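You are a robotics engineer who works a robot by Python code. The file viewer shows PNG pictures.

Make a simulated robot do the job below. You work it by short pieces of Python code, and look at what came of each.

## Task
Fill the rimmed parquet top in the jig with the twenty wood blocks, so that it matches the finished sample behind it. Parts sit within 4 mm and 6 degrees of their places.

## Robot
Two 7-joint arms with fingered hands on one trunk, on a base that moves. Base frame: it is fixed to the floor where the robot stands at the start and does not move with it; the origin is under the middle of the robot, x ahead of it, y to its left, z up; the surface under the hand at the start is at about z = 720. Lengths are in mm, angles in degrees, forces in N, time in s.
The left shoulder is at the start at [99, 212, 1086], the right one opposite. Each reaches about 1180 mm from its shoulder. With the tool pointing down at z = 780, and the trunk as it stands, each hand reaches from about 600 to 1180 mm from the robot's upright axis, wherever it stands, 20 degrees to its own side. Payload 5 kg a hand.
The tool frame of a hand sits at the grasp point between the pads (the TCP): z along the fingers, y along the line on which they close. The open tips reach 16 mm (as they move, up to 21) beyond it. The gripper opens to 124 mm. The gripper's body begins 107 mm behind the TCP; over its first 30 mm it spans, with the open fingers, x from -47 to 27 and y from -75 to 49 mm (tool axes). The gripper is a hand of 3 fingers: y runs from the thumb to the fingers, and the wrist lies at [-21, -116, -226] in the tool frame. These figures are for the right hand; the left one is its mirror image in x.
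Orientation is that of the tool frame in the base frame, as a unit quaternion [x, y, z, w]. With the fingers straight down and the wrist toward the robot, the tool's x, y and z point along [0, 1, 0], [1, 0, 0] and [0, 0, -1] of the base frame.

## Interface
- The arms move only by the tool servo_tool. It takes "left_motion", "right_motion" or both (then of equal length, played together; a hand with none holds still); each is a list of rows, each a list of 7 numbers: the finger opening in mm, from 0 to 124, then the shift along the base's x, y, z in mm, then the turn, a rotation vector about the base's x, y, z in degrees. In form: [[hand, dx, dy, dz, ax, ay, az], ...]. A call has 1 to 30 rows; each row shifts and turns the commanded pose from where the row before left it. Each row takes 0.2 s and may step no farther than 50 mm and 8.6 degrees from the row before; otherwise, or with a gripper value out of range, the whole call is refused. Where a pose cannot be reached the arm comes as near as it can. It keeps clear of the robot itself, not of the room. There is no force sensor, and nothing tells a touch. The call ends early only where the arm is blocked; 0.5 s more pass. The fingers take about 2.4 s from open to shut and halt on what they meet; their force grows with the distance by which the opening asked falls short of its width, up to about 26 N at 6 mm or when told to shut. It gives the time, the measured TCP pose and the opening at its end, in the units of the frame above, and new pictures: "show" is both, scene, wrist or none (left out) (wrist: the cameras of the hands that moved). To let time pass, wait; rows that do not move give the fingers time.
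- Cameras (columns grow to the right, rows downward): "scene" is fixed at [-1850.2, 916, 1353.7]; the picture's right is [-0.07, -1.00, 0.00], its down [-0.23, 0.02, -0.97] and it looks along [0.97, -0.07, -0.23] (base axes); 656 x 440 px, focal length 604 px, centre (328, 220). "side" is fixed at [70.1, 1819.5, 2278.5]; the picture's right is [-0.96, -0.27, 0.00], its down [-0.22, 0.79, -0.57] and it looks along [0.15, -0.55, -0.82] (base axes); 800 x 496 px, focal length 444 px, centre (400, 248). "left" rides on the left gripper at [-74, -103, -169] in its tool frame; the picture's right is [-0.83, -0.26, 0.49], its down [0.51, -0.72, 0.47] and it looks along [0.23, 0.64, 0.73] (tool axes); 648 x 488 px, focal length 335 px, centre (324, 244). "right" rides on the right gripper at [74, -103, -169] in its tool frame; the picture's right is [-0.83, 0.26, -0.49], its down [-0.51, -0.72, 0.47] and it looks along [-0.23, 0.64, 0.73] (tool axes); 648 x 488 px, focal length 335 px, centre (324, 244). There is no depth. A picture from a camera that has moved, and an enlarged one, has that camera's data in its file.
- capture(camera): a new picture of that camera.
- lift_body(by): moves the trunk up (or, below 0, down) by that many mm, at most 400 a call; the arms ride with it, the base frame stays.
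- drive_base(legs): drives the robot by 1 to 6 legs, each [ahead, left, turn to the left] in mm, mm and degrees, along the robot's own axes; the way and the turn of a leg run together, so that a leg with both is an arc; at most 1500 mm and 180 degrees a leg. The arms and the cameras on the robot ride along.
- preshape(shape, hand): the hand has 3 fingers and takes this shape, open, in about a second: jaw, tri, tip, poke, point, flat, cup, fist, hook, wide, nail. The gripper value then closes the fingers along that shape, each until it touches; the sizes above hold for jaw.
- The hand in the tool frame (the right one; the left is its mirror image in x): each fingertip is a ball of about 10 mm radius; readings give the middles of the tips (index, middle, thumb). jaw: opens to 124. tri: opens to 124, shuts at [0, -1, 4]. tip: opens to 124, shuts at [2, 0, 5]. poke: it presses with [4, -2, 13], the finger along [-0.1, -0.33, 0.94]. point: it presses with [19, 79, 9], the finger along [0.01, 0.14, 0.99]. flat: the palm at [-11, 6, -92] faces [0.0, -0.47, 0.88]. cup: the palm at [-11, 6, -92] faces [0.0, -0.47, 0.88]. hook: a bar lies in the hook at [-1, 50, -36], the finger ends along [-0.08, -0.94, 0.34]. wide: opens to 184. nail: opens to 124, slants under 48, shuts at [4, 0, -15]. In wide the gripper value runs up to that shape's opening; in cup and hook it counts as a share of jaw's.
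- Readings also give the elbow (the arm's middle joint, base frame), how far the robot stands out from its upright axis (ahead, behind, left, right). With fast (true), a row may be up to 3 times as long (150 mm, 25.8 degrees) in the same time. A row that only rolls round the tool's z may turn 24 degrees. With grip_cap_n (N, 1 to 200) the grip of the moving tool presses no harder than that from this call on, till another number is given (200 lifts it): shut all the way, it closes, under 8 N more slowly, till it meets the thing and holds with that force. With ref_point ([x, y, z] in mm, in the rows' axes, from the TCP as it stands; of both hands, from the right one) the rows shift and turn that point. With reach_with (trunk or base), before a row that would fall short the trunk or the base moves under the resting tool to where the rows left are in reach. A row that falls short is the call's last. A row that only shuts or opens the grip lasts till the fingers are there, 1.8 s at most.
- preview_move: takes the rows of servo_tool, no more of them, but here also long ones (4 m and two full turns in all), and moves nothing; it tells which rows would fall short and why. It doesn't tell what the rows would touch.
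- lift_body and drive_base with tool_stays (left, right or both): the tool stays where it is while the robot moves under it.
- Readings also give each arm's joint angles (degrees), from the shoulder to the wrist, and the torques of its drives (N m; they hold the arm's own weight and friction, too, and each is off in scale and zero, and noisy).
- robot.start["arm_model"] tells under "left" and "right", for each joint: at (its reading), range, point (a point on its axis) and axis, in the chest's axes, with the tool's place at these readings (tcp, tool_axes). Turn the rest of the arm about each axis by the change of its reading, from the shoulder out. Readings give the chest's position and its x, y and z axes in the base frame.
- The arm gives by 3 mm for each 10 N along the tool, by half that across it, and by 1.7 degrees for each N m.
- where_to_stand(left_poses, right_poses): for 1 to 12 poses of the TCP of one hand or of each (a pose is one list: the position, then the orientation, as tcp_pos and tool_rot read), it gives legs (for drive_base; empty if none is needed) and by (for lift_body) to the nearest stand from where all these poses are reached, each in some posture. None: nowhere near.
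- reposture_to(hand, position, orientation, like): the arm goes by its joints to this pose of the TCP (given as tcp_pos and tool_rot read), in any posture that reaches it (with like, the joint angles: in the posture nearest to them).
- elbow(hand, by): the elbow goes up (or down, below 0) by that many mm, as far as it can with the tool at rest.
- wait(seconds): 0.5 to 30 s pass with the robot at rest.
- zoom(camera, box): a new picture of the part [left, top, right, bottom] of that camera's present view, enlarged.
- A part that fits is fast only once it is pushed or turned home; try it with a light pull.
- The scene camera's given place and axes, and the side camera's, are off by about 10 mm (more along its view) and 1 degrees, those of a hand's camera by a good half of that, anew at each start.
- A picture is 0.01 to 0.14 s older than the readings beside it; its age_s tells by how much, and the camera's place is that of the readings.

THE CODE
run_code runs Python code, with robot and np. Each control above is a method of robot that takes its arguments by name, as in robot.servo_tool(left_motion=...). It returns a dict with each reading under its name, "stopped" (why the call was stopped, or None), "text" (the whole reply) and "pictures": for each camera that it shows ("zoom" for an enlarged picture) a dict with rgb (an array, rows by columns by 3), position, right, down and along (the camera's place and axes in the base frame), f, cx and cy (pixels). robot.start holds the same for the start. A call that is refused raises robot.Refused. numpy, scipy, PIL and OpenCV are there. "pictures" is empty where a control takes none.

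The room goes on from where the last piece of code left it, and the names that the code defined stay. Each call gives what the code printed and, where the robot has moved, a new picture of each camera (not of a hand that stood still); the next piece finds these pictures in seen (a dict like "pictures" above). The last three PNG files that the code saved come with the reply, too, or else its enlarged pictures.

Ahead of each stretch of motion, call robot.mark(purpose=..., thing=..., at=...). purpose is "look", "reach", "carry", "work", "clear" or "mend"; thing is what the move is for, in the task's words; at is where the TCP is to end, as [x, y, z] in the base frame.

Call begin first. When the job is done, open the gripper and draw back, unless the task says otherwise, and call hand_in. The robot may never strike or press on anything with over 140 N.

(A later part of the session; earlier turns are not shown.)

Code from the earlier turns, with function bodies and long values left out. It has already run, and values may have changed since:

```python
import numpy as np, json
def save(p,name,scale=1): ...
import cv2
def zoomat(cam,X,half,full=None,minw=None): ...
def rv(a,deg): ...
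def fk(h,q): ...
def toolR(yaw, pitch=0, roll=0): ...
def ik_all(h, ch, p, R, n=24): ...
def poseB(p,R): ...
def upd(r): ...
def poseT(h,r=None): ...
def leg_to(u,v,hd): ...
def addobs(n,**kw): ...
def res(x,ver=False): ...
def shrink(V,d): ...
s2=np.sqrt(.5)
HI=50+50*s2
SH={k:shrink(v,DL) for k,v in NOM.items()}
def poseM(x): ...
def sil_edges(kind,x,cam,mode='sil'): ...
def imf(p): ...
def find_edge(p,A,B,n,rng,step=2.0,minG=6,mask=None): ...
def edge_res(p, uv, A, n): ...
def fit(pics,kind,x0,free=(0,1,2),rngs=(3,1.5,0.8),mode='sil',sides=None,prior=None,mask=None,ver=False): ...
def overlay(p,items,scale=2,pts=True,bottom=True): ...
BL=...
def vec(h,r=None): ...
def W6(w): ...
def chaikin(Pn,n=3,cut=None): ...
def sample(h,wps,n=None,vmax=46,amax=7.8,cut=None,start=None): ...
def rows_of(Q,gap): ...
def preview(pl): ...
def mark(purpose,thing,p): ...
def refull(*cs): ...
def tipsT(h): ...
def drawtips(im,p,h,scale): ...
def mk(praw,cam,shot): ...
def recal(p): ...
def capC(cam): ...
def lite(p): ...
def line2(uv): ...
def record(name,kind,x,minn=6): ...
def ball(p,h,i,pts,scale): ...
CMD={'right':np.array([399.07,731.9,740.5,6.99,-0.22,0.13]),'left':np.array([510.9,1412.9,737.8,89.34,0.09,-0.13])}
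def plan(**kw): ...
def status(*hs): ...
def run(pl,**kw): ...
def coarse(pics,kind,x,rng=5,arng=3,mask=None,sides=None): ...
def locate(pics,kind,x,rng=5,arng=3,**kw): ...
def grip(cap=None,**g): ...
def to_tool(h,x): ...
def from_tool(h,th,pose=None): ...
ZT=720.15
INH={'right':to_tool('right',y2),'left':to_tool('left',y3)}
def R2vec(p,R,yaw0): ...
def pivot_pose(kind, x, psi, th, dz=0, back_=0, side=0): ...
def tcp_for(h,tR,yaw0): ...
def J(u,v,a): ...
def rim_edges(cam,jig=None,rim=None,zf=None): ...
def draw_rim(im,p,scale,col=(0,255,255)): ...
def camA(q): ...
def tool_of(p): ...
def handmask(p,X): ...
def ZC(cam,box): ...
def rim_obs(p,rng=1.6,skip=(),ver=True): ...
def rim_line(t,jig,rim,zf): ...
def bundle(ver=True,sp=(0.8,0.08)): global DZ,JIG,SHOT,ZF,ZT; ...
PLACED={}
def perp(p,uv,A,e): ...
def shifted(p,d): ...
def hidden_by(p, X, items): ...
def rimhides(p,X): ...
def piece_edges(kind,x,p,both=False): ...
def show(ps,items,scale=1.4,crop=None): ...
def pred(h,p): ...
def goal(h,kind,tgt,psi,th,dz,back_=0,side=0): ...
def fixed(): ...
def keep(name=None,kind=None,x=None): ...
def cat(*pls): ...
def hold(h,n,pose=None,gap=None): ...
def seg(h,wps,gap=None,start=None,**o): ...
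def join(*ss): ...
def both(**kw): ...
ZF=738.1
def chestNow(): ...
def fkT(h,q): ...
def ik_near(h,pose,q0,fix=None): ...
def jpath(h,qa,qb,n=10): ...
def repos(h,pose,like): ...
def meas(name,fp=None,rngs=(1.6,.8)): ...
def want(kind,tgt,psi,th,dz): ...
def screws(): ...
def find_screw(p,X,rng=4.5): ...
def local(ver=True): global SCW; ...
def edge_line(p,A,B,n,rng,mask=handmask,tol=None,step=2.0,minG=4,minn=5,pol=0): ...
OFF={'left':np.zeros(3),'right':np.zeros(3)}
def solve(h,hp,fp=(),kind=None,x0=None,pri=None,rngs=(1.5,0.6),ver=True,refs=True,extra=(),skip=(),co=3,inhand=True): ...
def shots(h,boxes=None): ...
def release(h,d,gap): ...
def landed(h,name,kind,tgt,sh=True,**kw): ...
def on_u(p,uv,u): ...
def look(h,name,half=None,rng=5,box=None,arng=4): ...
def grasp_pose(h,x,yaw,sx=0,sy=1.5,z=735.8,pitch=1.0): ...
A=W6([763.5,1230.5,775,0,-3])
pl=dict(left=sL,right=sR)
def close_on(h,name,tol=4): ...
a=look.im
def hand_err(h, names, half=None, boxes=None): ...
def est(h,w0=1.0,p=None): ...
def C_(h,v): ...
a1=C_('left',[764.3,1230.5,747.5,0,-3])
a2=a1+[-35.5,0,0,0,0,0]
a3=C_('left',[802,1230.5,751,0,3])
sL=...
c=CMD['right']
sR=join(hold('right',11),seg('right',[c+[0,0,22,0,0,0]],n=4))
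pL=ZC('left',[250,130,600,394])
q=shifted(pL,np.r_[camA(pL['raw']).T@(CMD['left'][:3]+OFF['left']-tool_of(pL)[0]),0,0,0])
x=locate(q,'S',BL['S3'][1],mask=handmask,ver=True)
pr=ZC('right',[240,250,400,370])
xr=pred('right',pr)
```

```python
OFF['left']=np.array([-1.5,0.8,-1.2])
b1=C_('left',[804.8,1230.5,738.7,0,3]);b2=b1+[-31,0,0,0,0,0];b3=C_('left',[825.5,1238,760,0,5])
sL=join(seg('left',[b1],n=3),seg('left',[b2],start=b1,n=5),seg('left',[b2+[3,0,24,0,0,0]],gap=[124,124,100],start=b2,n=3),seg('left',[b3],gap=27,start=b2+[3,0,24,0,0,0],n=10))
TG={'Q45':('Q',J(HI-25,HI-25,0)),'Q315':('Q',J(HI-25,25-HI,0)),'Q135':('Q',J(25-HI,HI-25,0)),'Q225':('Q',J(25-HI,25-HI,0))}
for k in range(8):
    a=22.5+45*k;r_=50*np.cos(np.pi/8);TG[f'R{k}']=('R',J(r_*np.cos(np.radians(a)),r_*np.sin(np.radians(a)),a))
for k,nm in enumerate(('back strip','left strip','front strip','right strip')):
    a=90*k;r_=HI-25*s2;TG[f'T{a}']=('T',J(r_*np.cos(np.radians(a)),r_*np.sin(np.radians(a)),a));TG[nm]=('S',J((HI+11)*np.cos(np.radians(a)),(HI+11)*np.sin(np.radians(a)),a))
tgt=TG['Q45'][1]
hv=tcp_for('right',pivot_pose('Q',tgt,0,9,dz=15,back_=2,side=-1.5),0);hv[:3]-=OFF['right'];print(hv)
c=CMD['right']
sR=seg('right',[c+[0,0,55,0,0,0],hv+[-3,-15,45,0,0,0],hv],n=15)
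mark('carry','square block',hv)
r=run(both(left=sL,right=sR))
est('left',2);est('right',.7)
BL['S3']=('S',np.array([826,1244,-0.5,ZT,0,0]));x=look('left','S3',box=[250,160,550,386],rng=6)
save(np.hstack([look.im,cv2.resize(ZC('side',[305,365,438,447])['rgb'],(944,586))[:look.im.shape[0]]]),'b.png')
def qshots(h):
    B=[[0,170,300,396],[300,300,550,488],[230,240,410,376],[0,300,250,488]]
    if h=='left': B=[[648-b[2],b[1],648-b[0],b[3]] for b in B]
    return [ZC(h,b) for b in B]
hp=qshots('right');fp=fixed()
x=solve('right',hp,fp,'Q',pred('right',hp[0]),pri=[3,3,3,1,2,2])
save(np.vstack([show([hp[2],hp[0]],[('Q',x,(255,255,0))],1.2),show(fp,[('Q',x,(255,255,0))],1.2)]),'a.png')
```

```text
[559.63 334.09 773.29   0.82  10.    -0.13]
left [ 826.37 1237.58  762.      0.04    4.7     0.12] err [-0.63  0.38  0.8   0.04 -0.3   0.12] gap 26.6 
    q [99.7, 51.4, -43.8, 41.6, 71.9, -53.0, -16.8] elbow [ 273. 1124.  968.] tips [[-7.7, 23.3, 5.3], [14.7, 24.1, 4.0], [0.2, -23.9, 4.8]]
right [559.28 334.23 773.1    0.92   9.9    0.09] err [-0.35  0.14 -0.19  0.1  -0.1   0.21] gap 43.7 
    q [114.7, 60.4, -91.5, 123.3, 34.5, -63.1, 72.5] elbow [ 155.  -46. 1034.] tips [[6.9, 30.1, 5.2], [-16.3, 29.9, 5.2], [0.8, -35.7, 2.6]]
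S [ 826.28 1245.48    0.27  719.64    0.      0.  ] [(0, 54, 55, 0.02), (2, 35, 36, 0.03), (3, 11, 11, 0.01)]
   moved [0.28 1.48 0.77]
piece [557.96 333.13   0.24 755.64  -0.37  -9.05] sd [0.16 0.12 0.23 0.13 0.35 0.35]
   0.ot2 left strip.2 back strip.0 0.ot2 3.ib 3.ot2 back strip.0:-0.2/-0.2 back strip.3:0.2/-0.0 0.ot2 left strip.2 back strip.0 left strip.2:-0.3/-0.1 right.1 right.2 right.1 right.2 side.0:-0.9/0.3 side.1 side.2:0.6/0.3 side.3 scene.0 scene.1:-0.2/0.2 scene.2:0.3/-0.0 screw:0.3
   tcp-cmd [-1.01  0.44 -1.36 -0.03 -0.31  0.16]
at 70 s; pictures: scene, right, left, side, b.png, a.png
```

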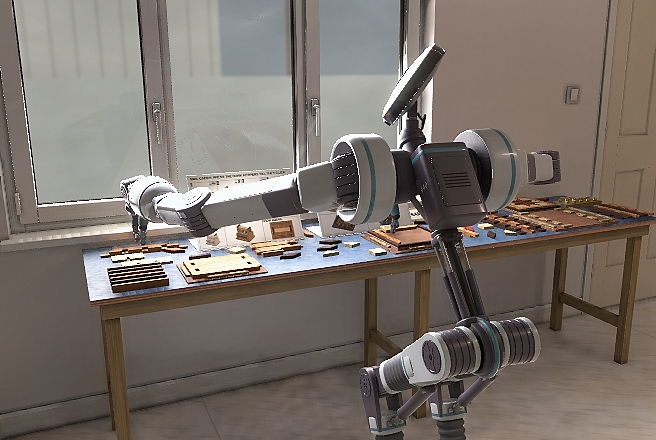

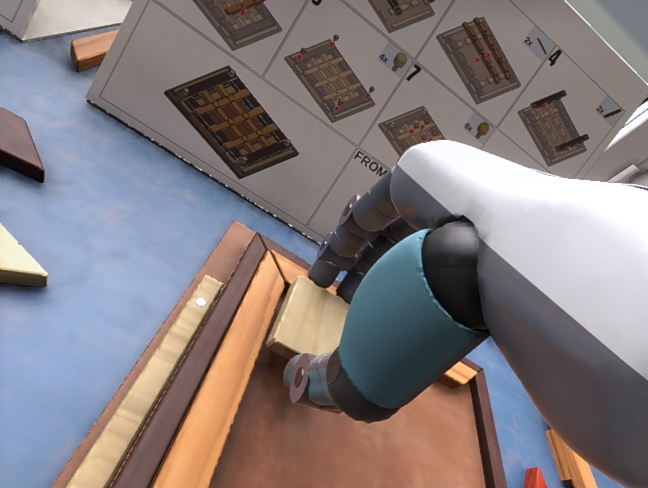

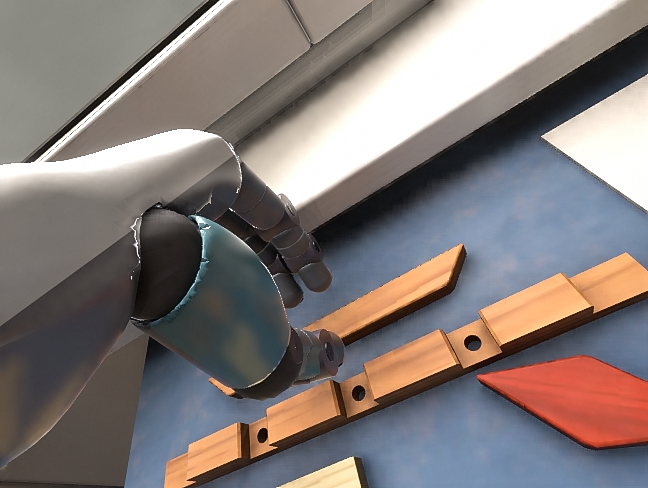

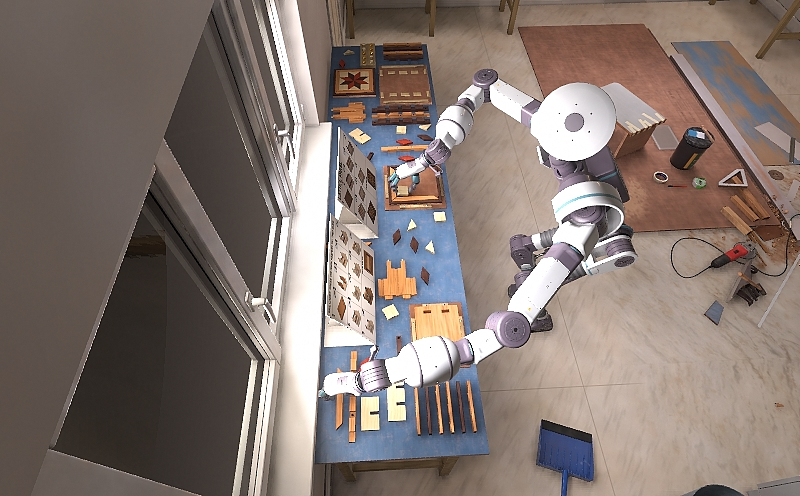

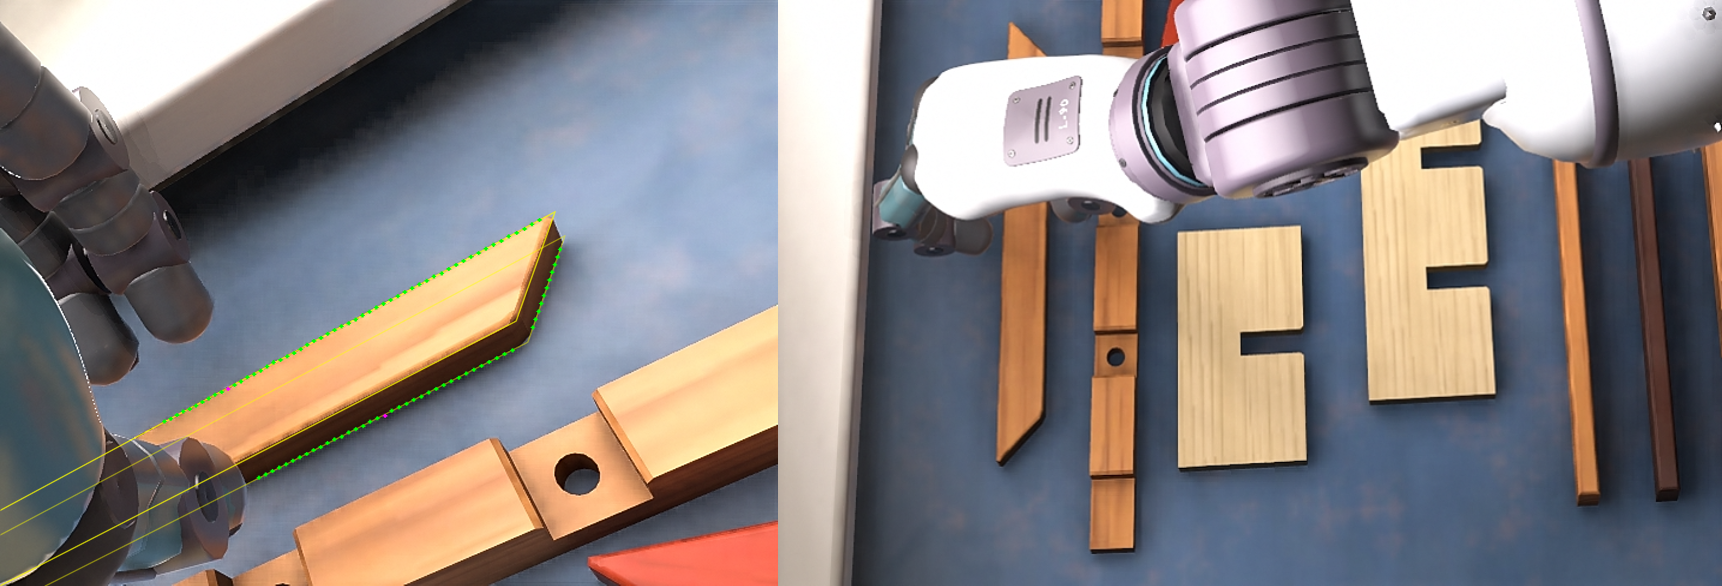

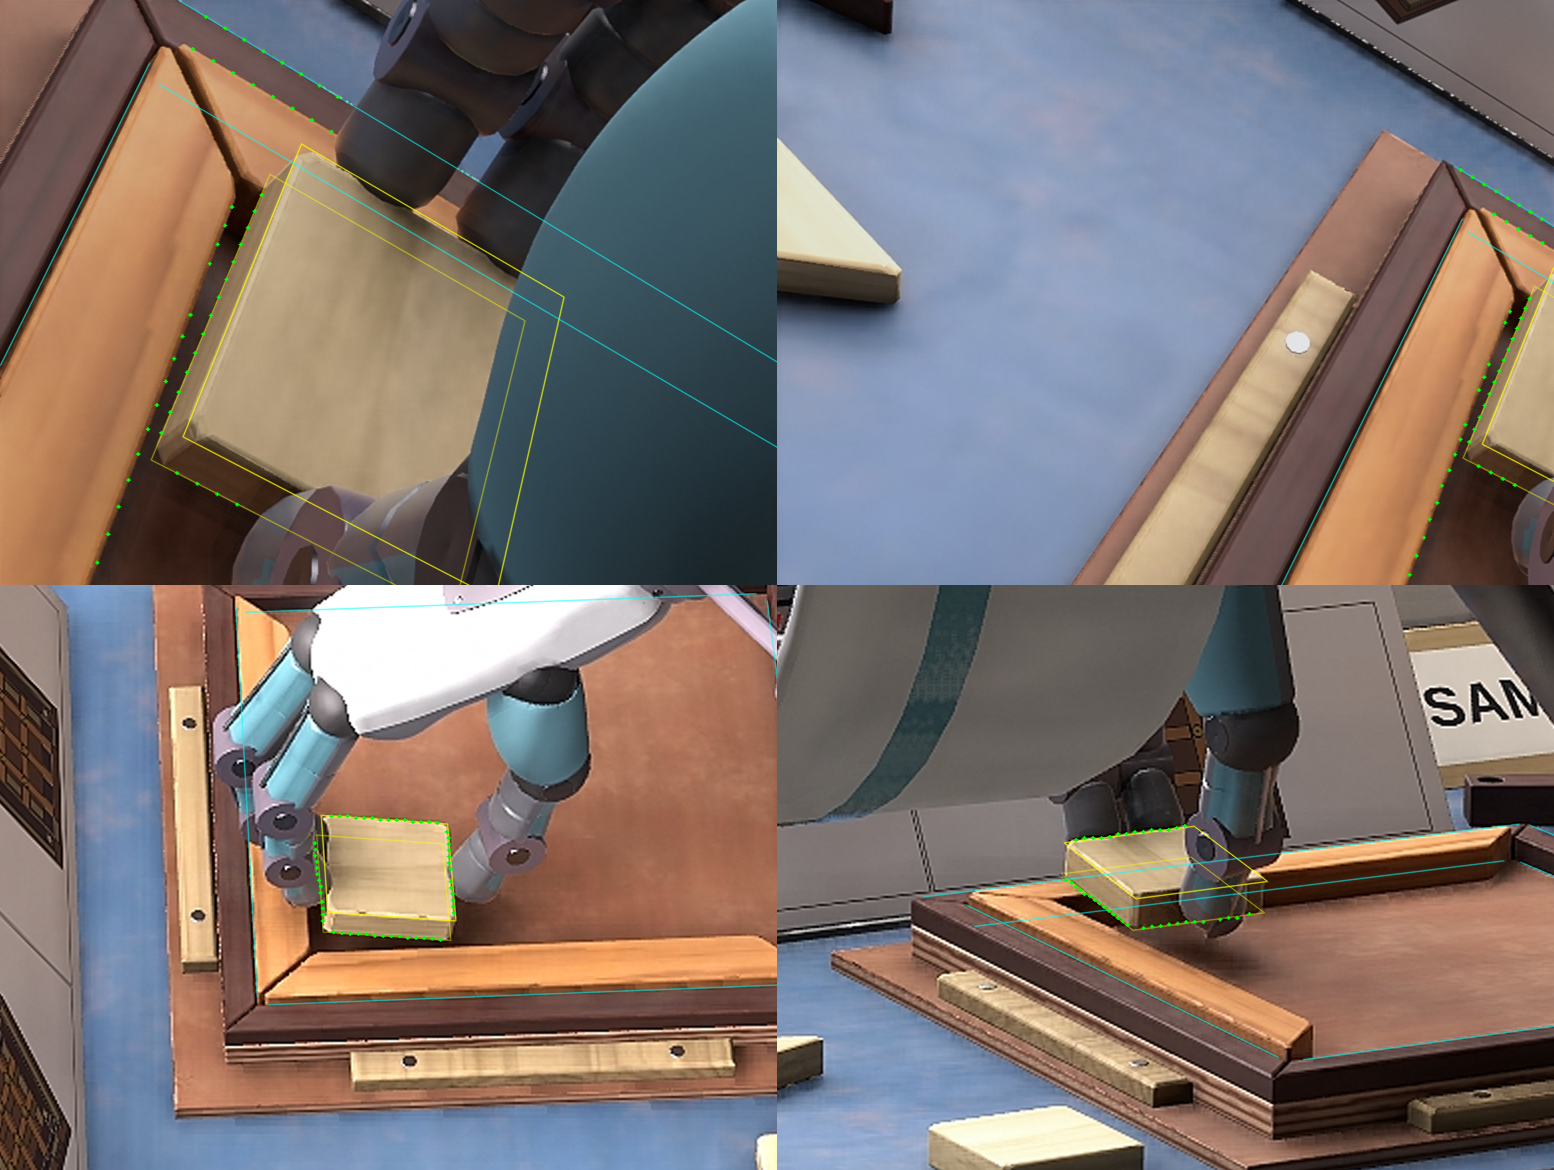

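```python
def place_down(h,name,d=(0,0,0),psi=None,th=None,dz=3.7,via=(1.2,0),n=4):
    kind,t0=TG[name];tgt=t0+np.array(d,float);w={'Q':49.2,'S':21.2}.get(kind,34.6)
    psi=CMD[h][3] if psi is None else psi;th=np.degrees(np.arcsin((12.4-dz)/(w+6))) if th is None else th
    g=goal(h,kind,tgt,psi,th,dz);m=goal(h,kind,tgt,psi,th,dz+5,via[0],via[1]);place_down.last=(kind,tgt,psi,th,dz)
    return seg(h,[m,g],n=n)
def check(h,sh=True,boxes=None,**kw):
    kind,tgt,psi,th,dz=place_down.last;hp=shots(h) if kind=='S' else qshots(h);fp=fixed()
    x=solve(h,hp,fp,kind,pred(h,hp[0]),pri=[2,2,2,.7,1,1],co=1.5,**kw);e=x[:4]-want(kind,tgt,psi,th,dz);e[2]=(e[2]+45)%90-45;print('   off',e.round(2))
    OFF[h]=solve.tool[0]-CMD[h][:3]
    if sh: save(np.vstack([show([hp[2],hp[0]],[(kind,x,(255,255,0))],1.1),show(fp,[(kind,x,(255,255,0))],1.1)]),'a.png')
    return x,e
sR=place_down('right','Q45',(0.8,-0.1,0),psi=0,via=(1.2,-0.8))
gL=C_('left',[825.0,1236.5,735.0,0.2,2.5]);gL[2]=735.9-(OFF['left'][2]+1.0);print(OFF['left'],gL)
sL=seg('left',[gL+[0,0,12,0,1,0],gL],n=4)
mark('carry','square block',sR[0][-1])
r=run(dict(left=sL,right=sR))
x,e=check('right')
save(ZC('side',[305,365,438,447]),'b.png',1.0)
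```

```text
[-1.32  0.4  -0.69] [ 826.32 1236.1   735.59    0.2     2.5     0.  ]
left [ 824.84 1236.2   737.2     0.05    2.48    0.08] err [-1.47  0.1   1.61 -0.15 -0.02  0.08] gap 27.1 
    q [100.2, 49.3, -44.0, 37.5, 71.4, -53.5, -18.8] elbow [ 280. 1113.  965.] tips [[-7.7, 23.3, 5.3], [14.7, 24.1, 4.0], [0.0, -23.3, 2.9]]
right [563.7  333.25 762.7    0.72  10.14   0.56] err [ 0.32 -1.03  0.17  0.1   0.12  0.33] gap 43.7 
    q [113.5, 60.2, -91.5, 122.4, 33.2, -61.8, 73.0] elbow [ 156.  -48. 1027.] tips [[6.9, 30.1, 5.2], [-16.3, 29.9, 5.2], [0.8, -35.7, 2.6]]
piece [561.83 331.93   1.01 744.62   0.51  -9.08] sd [0.15 0.19 0.4  0.14 0.47 0.34]
   0.ot2 left strip.2:-0.1/0.4 back strip.0 0.ot2 3.ib 3.ot2 back strip.0 back strip.3 0.ot2 left strip.2:0.3/0.5 back strip.0 left strip.2:-0.4/-0.2 right.1 right.2 right.1 right.2 side.0:-0.6/0.2 side.2:0.6/-0.1 side.3 scene.0 scene.2 scene.3:-0.2/0.7 screw:0.3
   tcp-cmd [-1.11 -0.59 -1.51  0.11 -0.03  0.29]
   off [ 0.12 -1.42  0.93 -0.25]
at 71 s; pictures: scene, right, left, side, a.png, b.png
```

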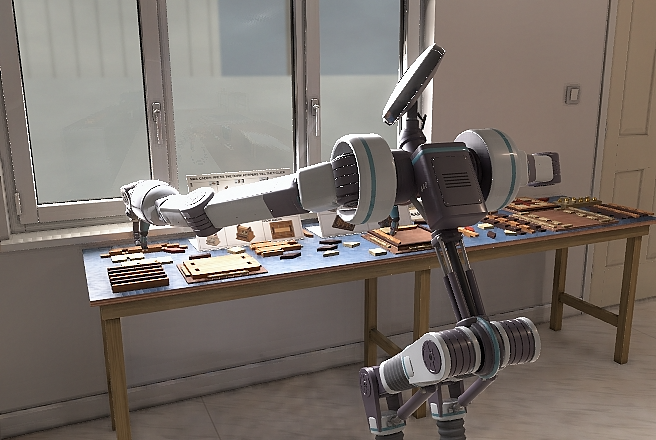

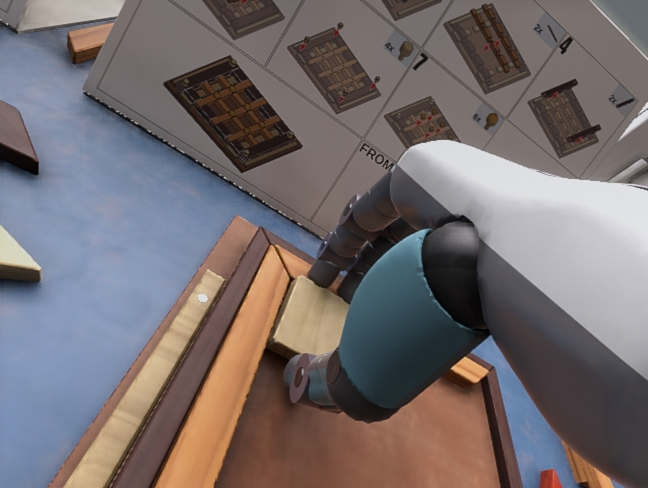

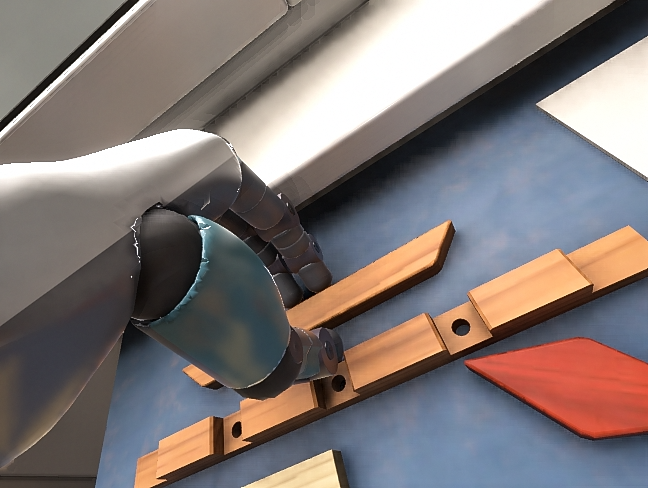

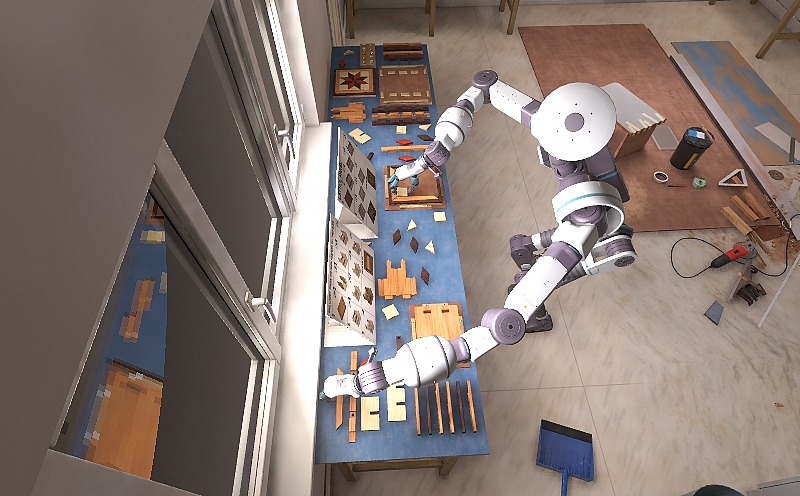

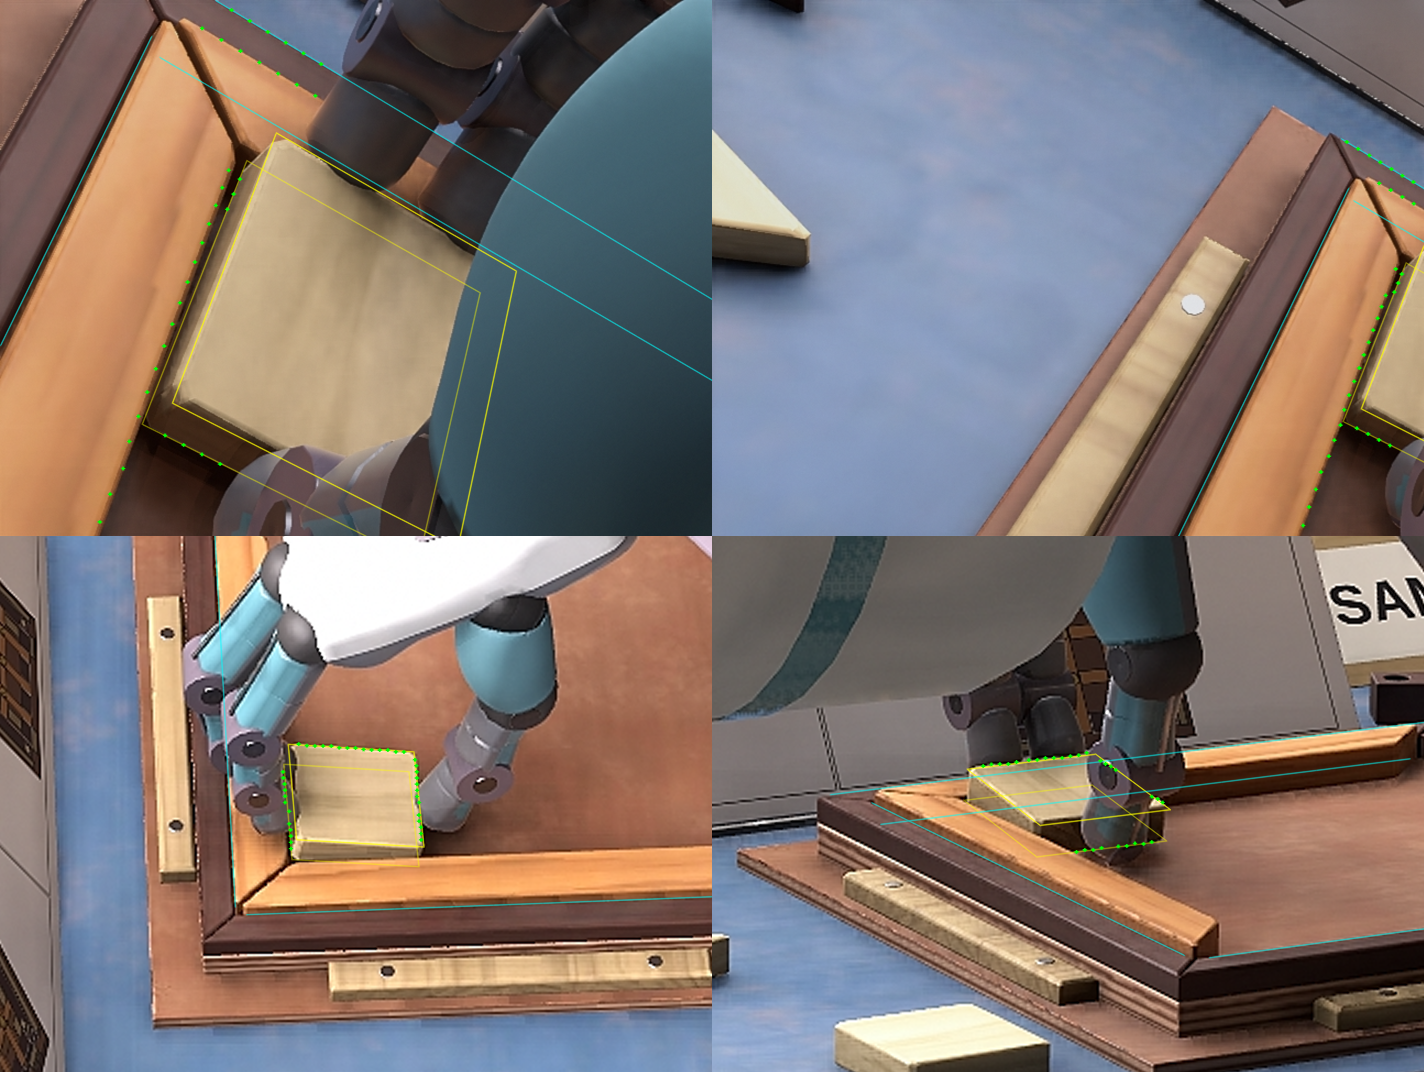

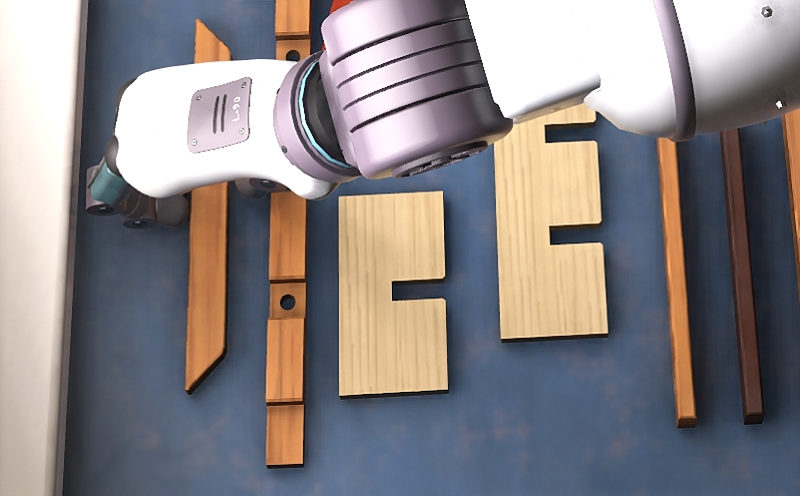

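```python
import inspect
names=['seg','hold','join','both','run','preview','plan','grip','C_','grasp_pose','look','close_on','pivot_pose','tcp_for','pred','shots','qshots','fixed','solve','show','goal','place_down','check','release','landed','meas','locate','zoomat','ZC','ortho','mosaicT','save','est','upd','mark','leg_to','repos','hand_err']
for k,v in TG.items(): print(k,v[0],np.round(v[1],1))
for k,v in BL.items(): print(k,v[0],np.round(v[1],1))
print({k:np.round(v,1).tolist() for k,v in SH.items()})
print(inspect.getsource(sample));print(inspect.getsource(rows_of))
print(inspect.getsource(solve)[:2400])
pr=ZC('right',[0,0,648,488]);pl_=ZC('left',[0,0,648,488])
save(np.hstack([pl_['rgb'],pr['rgb']]),'a.png')
f=fixed();save(np.hstack([cv2.resize(f[0]['rgb'],(800,496)),cv2.resize(f[1]['rgb'],(740,496))]),'b.png')
save(ZC('side',[0,0,800,496]),'c.png',1.6)
```

```text
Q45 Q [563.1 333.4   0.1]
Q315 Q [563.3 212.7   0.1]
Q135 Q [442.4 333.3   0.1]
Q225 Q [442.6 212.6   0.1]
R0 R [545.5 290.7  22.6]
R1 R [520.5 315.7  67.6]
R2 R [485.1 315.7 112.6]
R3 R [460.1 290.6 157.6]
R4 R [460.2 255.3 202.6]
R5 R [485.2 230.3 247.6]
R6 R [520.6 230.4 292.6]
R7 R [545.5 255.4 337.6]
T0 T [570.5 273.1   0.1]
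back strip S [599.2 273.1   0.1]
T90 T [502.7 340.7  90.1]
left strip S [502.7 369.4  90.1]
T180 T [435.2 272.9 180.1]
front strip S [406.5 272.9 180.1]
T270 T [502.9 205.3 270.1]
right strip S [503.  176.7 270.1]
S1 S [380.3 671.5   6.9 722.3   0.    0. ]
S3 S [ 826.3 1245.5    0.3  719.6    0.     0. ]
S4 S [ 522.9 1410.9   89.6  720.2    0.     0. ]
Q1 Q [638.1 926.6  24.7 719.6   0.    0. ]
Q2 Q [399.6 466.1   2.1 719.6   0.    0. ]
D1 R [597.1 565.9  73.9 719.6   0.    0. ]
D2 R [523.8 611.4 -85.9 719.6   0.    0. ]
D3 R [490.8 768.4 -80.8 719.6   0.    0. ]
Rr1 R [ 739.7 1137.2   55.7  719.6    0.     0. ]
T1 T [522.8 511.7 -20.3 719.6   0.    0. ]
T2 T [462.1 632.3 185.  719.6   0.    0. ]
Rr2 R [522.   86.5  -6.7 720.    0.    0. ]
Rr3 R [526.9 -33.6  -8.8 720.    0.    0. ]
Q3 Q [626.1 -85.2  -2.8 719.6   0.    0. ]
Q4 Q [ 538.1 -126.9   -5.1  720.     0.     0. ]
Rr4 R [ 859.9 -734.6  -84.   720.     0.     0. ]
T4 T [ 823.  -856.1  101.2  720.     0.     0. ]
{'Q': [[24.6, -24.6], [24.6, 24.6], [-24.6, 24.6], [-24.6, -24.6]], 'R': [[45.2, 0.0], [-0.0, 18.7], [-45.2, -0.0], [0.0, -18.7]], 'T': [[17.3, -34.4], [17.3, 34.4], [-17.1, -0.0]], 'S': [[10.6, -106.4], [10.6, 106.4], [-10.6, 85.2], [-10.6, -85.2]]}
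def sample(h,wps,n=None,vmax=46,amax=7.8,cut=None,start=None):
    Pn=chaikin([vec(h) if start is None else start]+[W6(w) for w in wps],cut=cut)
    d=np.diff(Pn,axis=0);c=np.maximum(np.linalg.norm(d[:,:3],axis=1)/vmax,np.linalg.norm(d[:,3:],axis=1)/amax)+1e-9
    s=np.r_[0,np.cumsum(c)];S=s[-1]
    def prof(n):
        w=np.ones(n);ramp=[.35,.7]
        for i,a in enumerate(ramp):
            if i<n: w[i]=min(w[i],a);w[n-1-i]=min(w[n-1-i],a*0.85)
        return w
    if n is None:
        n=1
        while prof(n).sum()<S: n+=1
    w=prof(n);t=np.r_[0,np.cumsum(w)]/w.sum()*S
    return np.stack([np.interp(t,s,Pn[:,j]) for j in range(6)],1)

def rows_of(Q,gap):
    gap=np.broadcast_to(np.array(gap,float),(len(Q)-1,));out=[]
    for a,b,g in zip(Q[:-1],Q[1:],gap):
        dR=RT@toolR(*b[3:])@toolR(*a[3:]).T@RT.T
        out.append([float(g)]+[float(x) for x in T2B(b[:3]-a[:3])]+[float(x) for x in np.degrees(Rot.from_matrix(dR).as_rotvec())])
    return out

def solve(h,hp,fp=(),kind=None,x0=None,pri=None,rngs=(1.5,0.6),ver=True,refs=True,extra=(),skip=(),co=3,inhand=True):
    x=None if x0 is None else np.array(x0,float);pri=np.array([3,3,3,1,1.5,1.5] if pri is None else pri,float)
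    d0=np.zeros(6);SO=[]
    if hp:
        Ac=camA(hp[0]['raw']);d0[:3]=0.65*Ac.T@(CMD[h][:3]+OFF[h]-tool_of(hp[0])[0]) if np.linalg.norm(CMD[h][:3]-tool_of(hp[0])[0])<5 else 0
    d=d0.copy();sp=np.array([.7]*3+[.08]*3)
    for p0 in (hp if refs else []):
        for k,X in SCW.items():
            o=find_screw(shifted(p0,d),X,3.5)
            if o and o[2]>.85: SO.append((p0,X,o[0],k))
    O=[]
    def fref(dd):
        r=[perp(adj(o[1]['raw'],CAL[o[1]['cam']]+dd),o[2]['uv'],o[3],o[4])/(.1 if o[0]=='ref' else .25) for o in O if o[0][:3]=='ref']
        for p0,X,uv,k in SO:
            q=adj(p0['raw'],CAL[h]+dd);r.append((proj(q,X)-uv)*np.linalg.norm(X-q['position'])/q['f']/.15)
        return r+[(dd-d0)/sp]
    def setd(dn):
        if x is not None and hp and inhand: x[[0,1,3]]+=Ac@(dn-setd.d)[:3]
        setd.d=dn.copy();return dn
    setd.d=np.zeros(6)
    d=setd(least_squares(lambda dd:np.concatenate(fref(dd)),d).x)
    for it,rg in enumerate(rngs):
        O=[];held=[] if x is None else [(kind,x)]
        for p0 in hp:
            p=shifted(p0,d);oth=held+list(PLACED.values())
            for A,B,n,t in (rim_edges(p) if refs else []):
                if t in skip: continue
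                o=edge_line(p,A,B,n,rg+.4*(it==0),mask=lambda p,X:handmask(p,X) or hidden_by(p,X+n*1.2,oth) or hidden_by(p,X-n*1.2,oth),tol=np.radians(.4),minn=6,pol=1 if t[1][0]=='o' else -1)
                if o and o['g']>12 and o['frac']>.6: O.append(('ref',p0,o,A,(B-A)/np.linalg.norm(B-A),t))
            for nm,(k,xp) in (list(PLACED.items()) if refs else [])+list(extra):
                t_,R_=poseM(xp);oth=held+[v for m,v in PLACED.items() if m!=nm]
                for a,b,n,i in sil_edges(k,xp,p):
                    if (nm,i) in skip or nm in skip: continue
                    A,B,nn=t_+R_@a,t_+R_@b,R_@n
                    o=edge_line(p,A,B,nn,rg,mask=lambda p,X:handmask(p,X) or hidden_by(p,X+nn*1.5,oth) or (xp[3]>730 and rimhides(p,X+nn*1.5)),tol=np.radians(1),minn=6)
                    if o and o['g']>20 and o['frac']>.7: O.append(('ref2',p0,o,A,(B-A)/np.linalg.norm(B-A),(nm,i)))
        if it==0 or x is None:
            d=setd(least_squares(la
at 71 s; pictures: a.png, b.png, c.png
```

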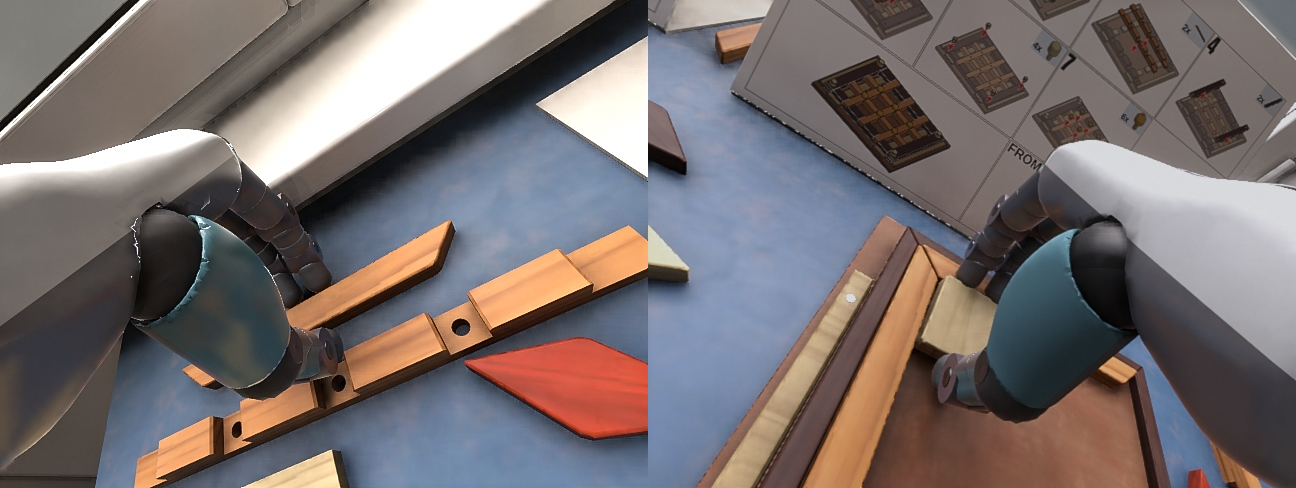

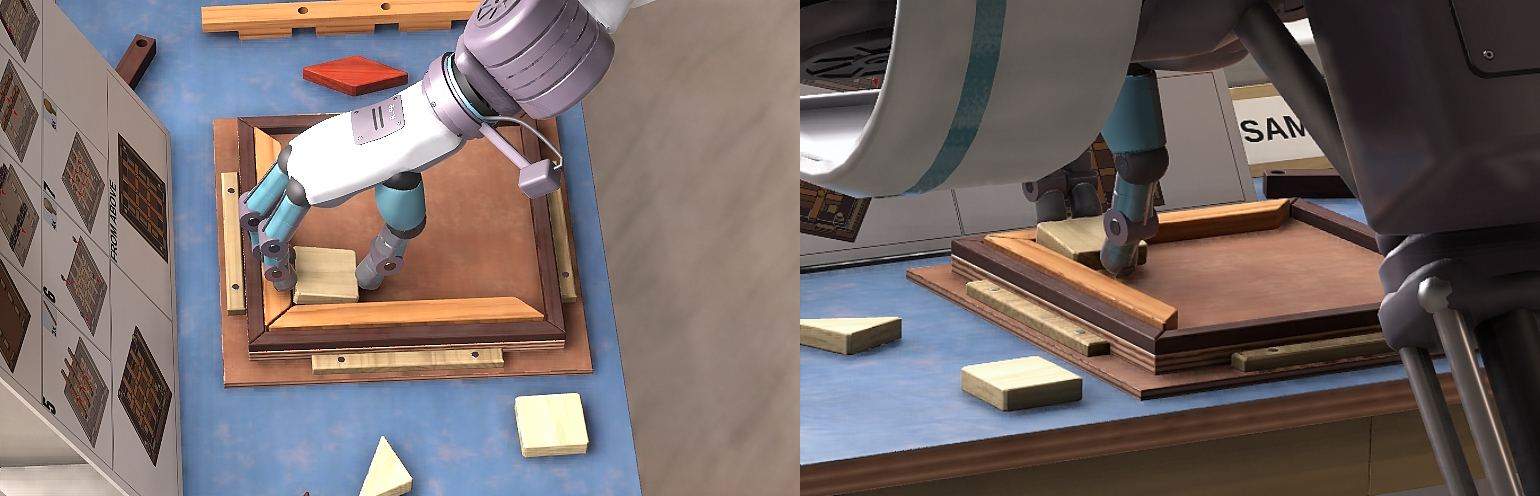

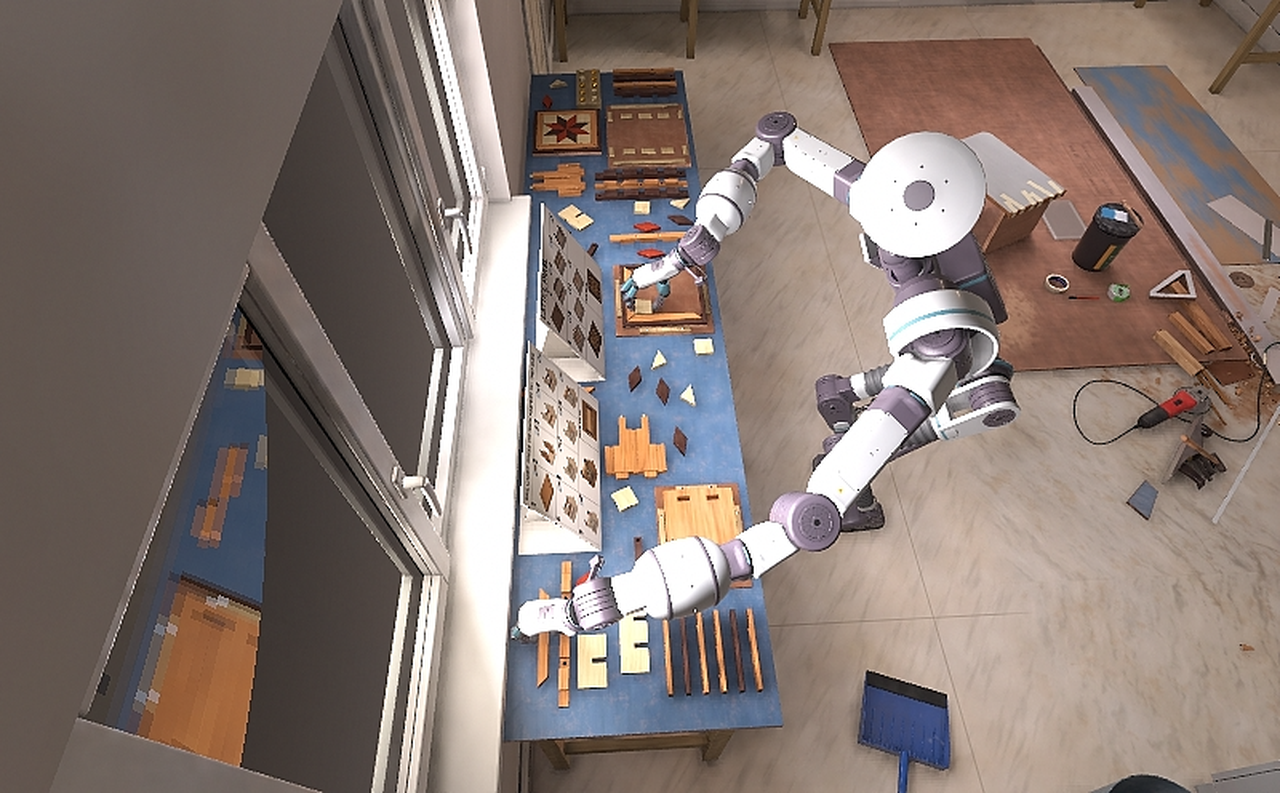

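```python
mark('carry','square block',CMD['right']+W6([0,1,0]))
release('right',[0,1.0,0,-0.5],57)
def landed(h,name,kind=None,tgt=None,sh=True,**kw):
    if kind is None: kind,tgt=TG[name]
    PLACED.pop(name,None);hp=shots(h) if kind=='S' else qshots(h);fp=fixed()
    x=solve(h,hp,fp,kind,[*tgt[:3],ZF,0,0],pri=[3,3,3,1.5,2,2],co=2.5,inhand=False,**kw)
    y=x
    if abs(x[3]-ZF)<1.0 and np.abs(x[4:]).max()<2.5:
        y=solve(h,hp,fp,kind,[*x[:3],ZF,0,0],pri=[3,3,3,.1,.1,.1],co=0,inhand=False,**kw)
    PLACED[name]=(kind,np.r_[y[:3],ZF,0,0] if y is not x else x);print('off target',(y[:3]-tgt[:3]).round(2))
    if sh: save(np.vstack([show([hp[2],hp[0]],[(kind,y,(255,255,0))],1.1),show(fp,[(kind,y,(255,255,0))],1.1)]),'a.png')
    return y
y=landed('right','Q45')
```

```text
right [562.7  334.33 762.2    0.15  10.05   0.54] err [-0.68 -0.95 -0.33  0.03  0.03  0.31] gap 55.5 
    q [113.4, 60.0, -91.4, 122.4, 33.0, -62.4, 73.5] elbow [ 158.  -47. 1023.] tips [[8.1, 37.8, 5.3], [-16.0, 38.2, 5.6], [-0.2, -40.0, 3.9]]
piece [563.93 332.25  -0.9  737.31   0.54  -1.06] sd [0.16 0.46 0.5  0.17 0.65 0.4 ]
   0.ot2 left strip.2 back strip.0 0.ot2 3.ib 3.ot2 back strip.0 back strip.3 0.ot2 left strip.2 back strip.0 left strip.2:-0.3/-0.2 right.2 right.2 side.2:0.4/-0.1 side.3:-0.4/-0.0 scene.0 scene.2:0.3/-0.0 scene.3:0.8/0.2 screw:0.2
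   tcp-cmd [-1.08 -0.68 -1.14  0.13  0.02  0.33]
piece [563.9  332.28  -0.88 737.43   0.    -0.03] sd [0.12 0.22 0.35 0.09 0.1  0.1 ]
   0.ot2 left strip.2 back strip.0 0.ot2 3.ib 3.ot2 back strip.0:-0.2/-0.2 back strip.3 0.ot2 left strip.2 back strip.0 left strip.2:-0.3/-0.2 right.2 right.2 side.2:0.5/0.0 side.3 scene.0:-0.4/-0.5 scene.2 scene.3:-0.5/0.4 screw:0.2
   tcp-cmd [-1.06 -0.69 -1.17  0.13  0.02  0.33]
off target [ 0.8  -1.17 -0.96]
at 73 s; pictures: scene, right, side, a.png
```

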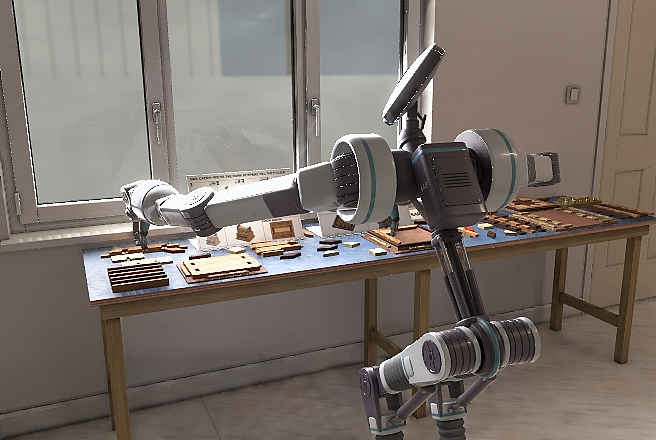

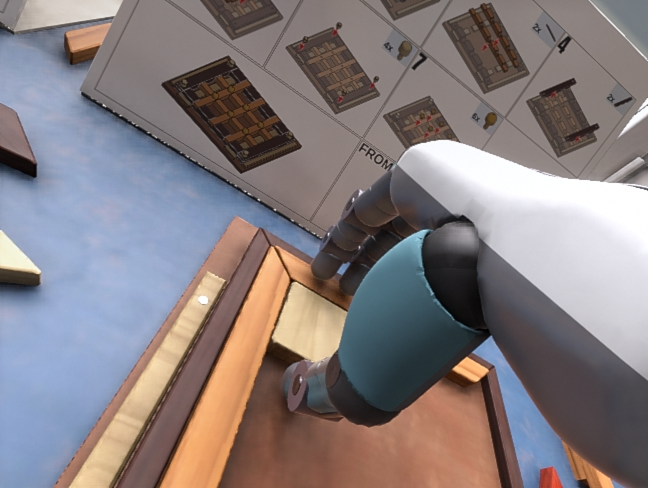

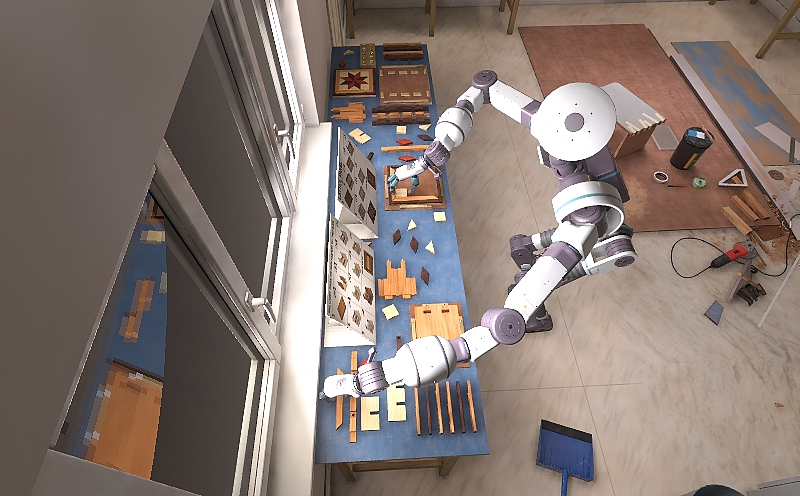

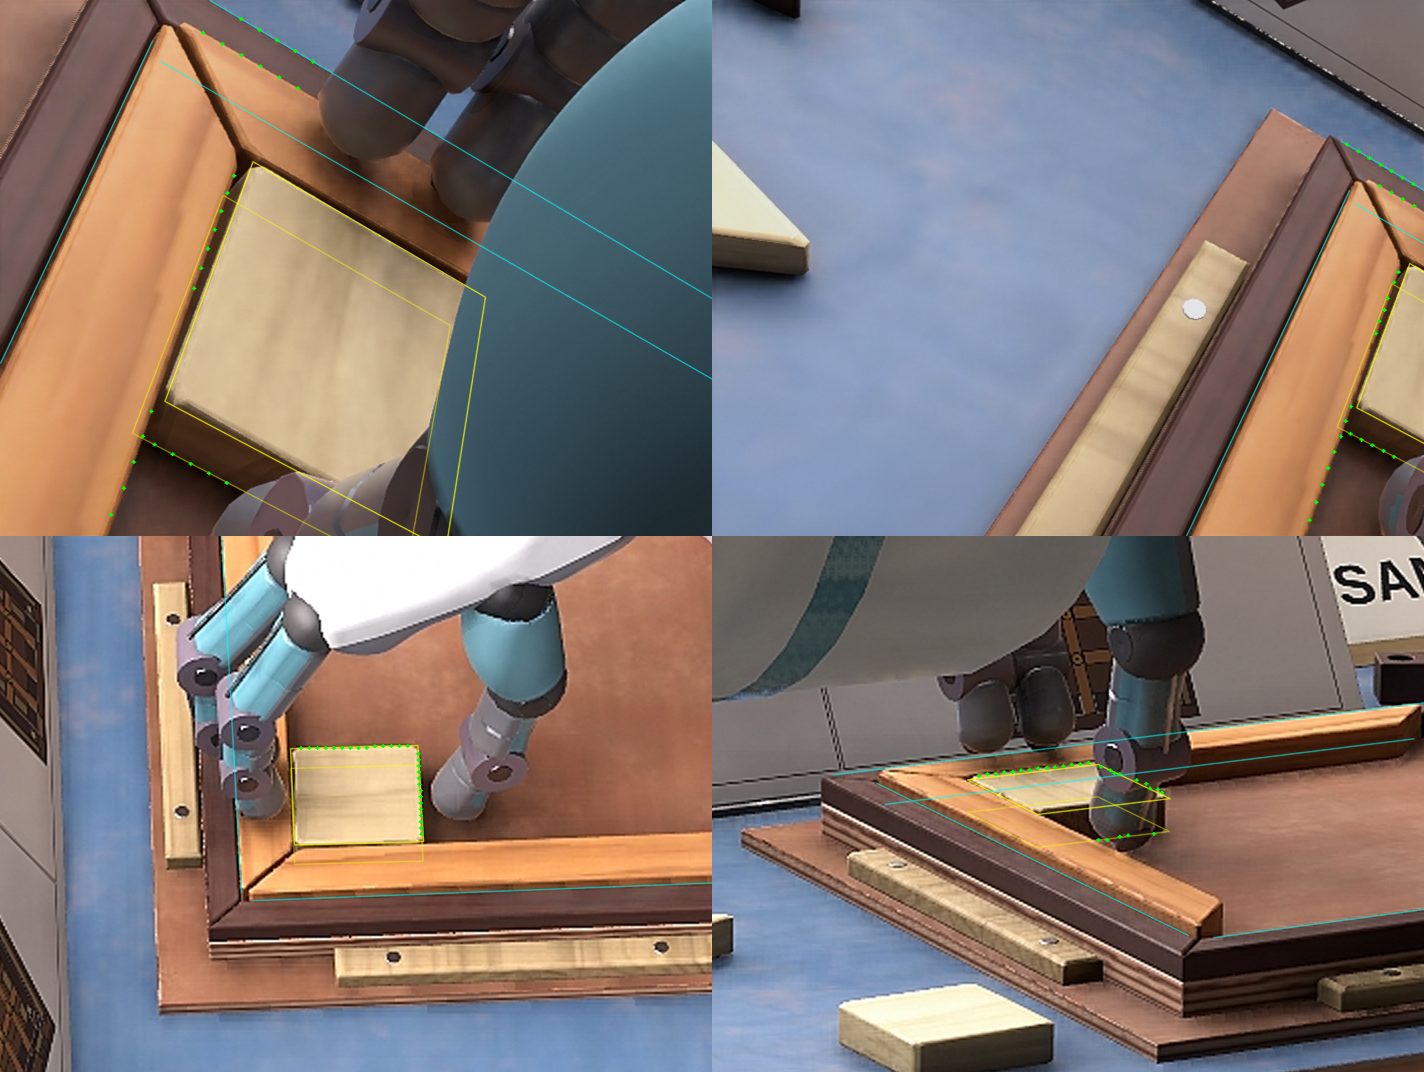

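```python
mark('reach','border strip',CMD['left'])
ok=close_on('left','S3');print(ok)
save(look.im,'a.png')
```

```text
S [ 825.91 1245.44   -0.11  719.64    0.      0.  ] [(0, 42, 44, -0.1), (1, 0, 2, -0.37), (2, 33, 33, -0.07), (3, 11, 11, -0.01)]
   moved [-0.37 -0.03 -0.37]
left [ 824.22 1237.47  737.5    -0.05    2.41    0.18] err [-2.1   1.37  1.91 -0.25 -0.09  0.18] gap 16.7 
    q [100.2, 49.3, -44.1, 37.5, 71.4, -53.6, -18.7] elbow [ 282. 1113.  964.] tips [[-8.7, 16.3, 5.1], [14.7, 18.0, 5.0], [0.0, -19.6, 4.0]]
S [ 822.6  1245.45   -1.64  719.64    0.      0.  ] [(0, 36, 41, -0.08), (1, 2, 2, -0.24), (2, 32, 32, -0.07), (3, 11, 11, -0.01)]
   moved [-3.31  0.01 -1.54]
   in hand [ 8.96 -3.03 15.15]
True
at 74 s; pictures: scene, left, side, a.png
```

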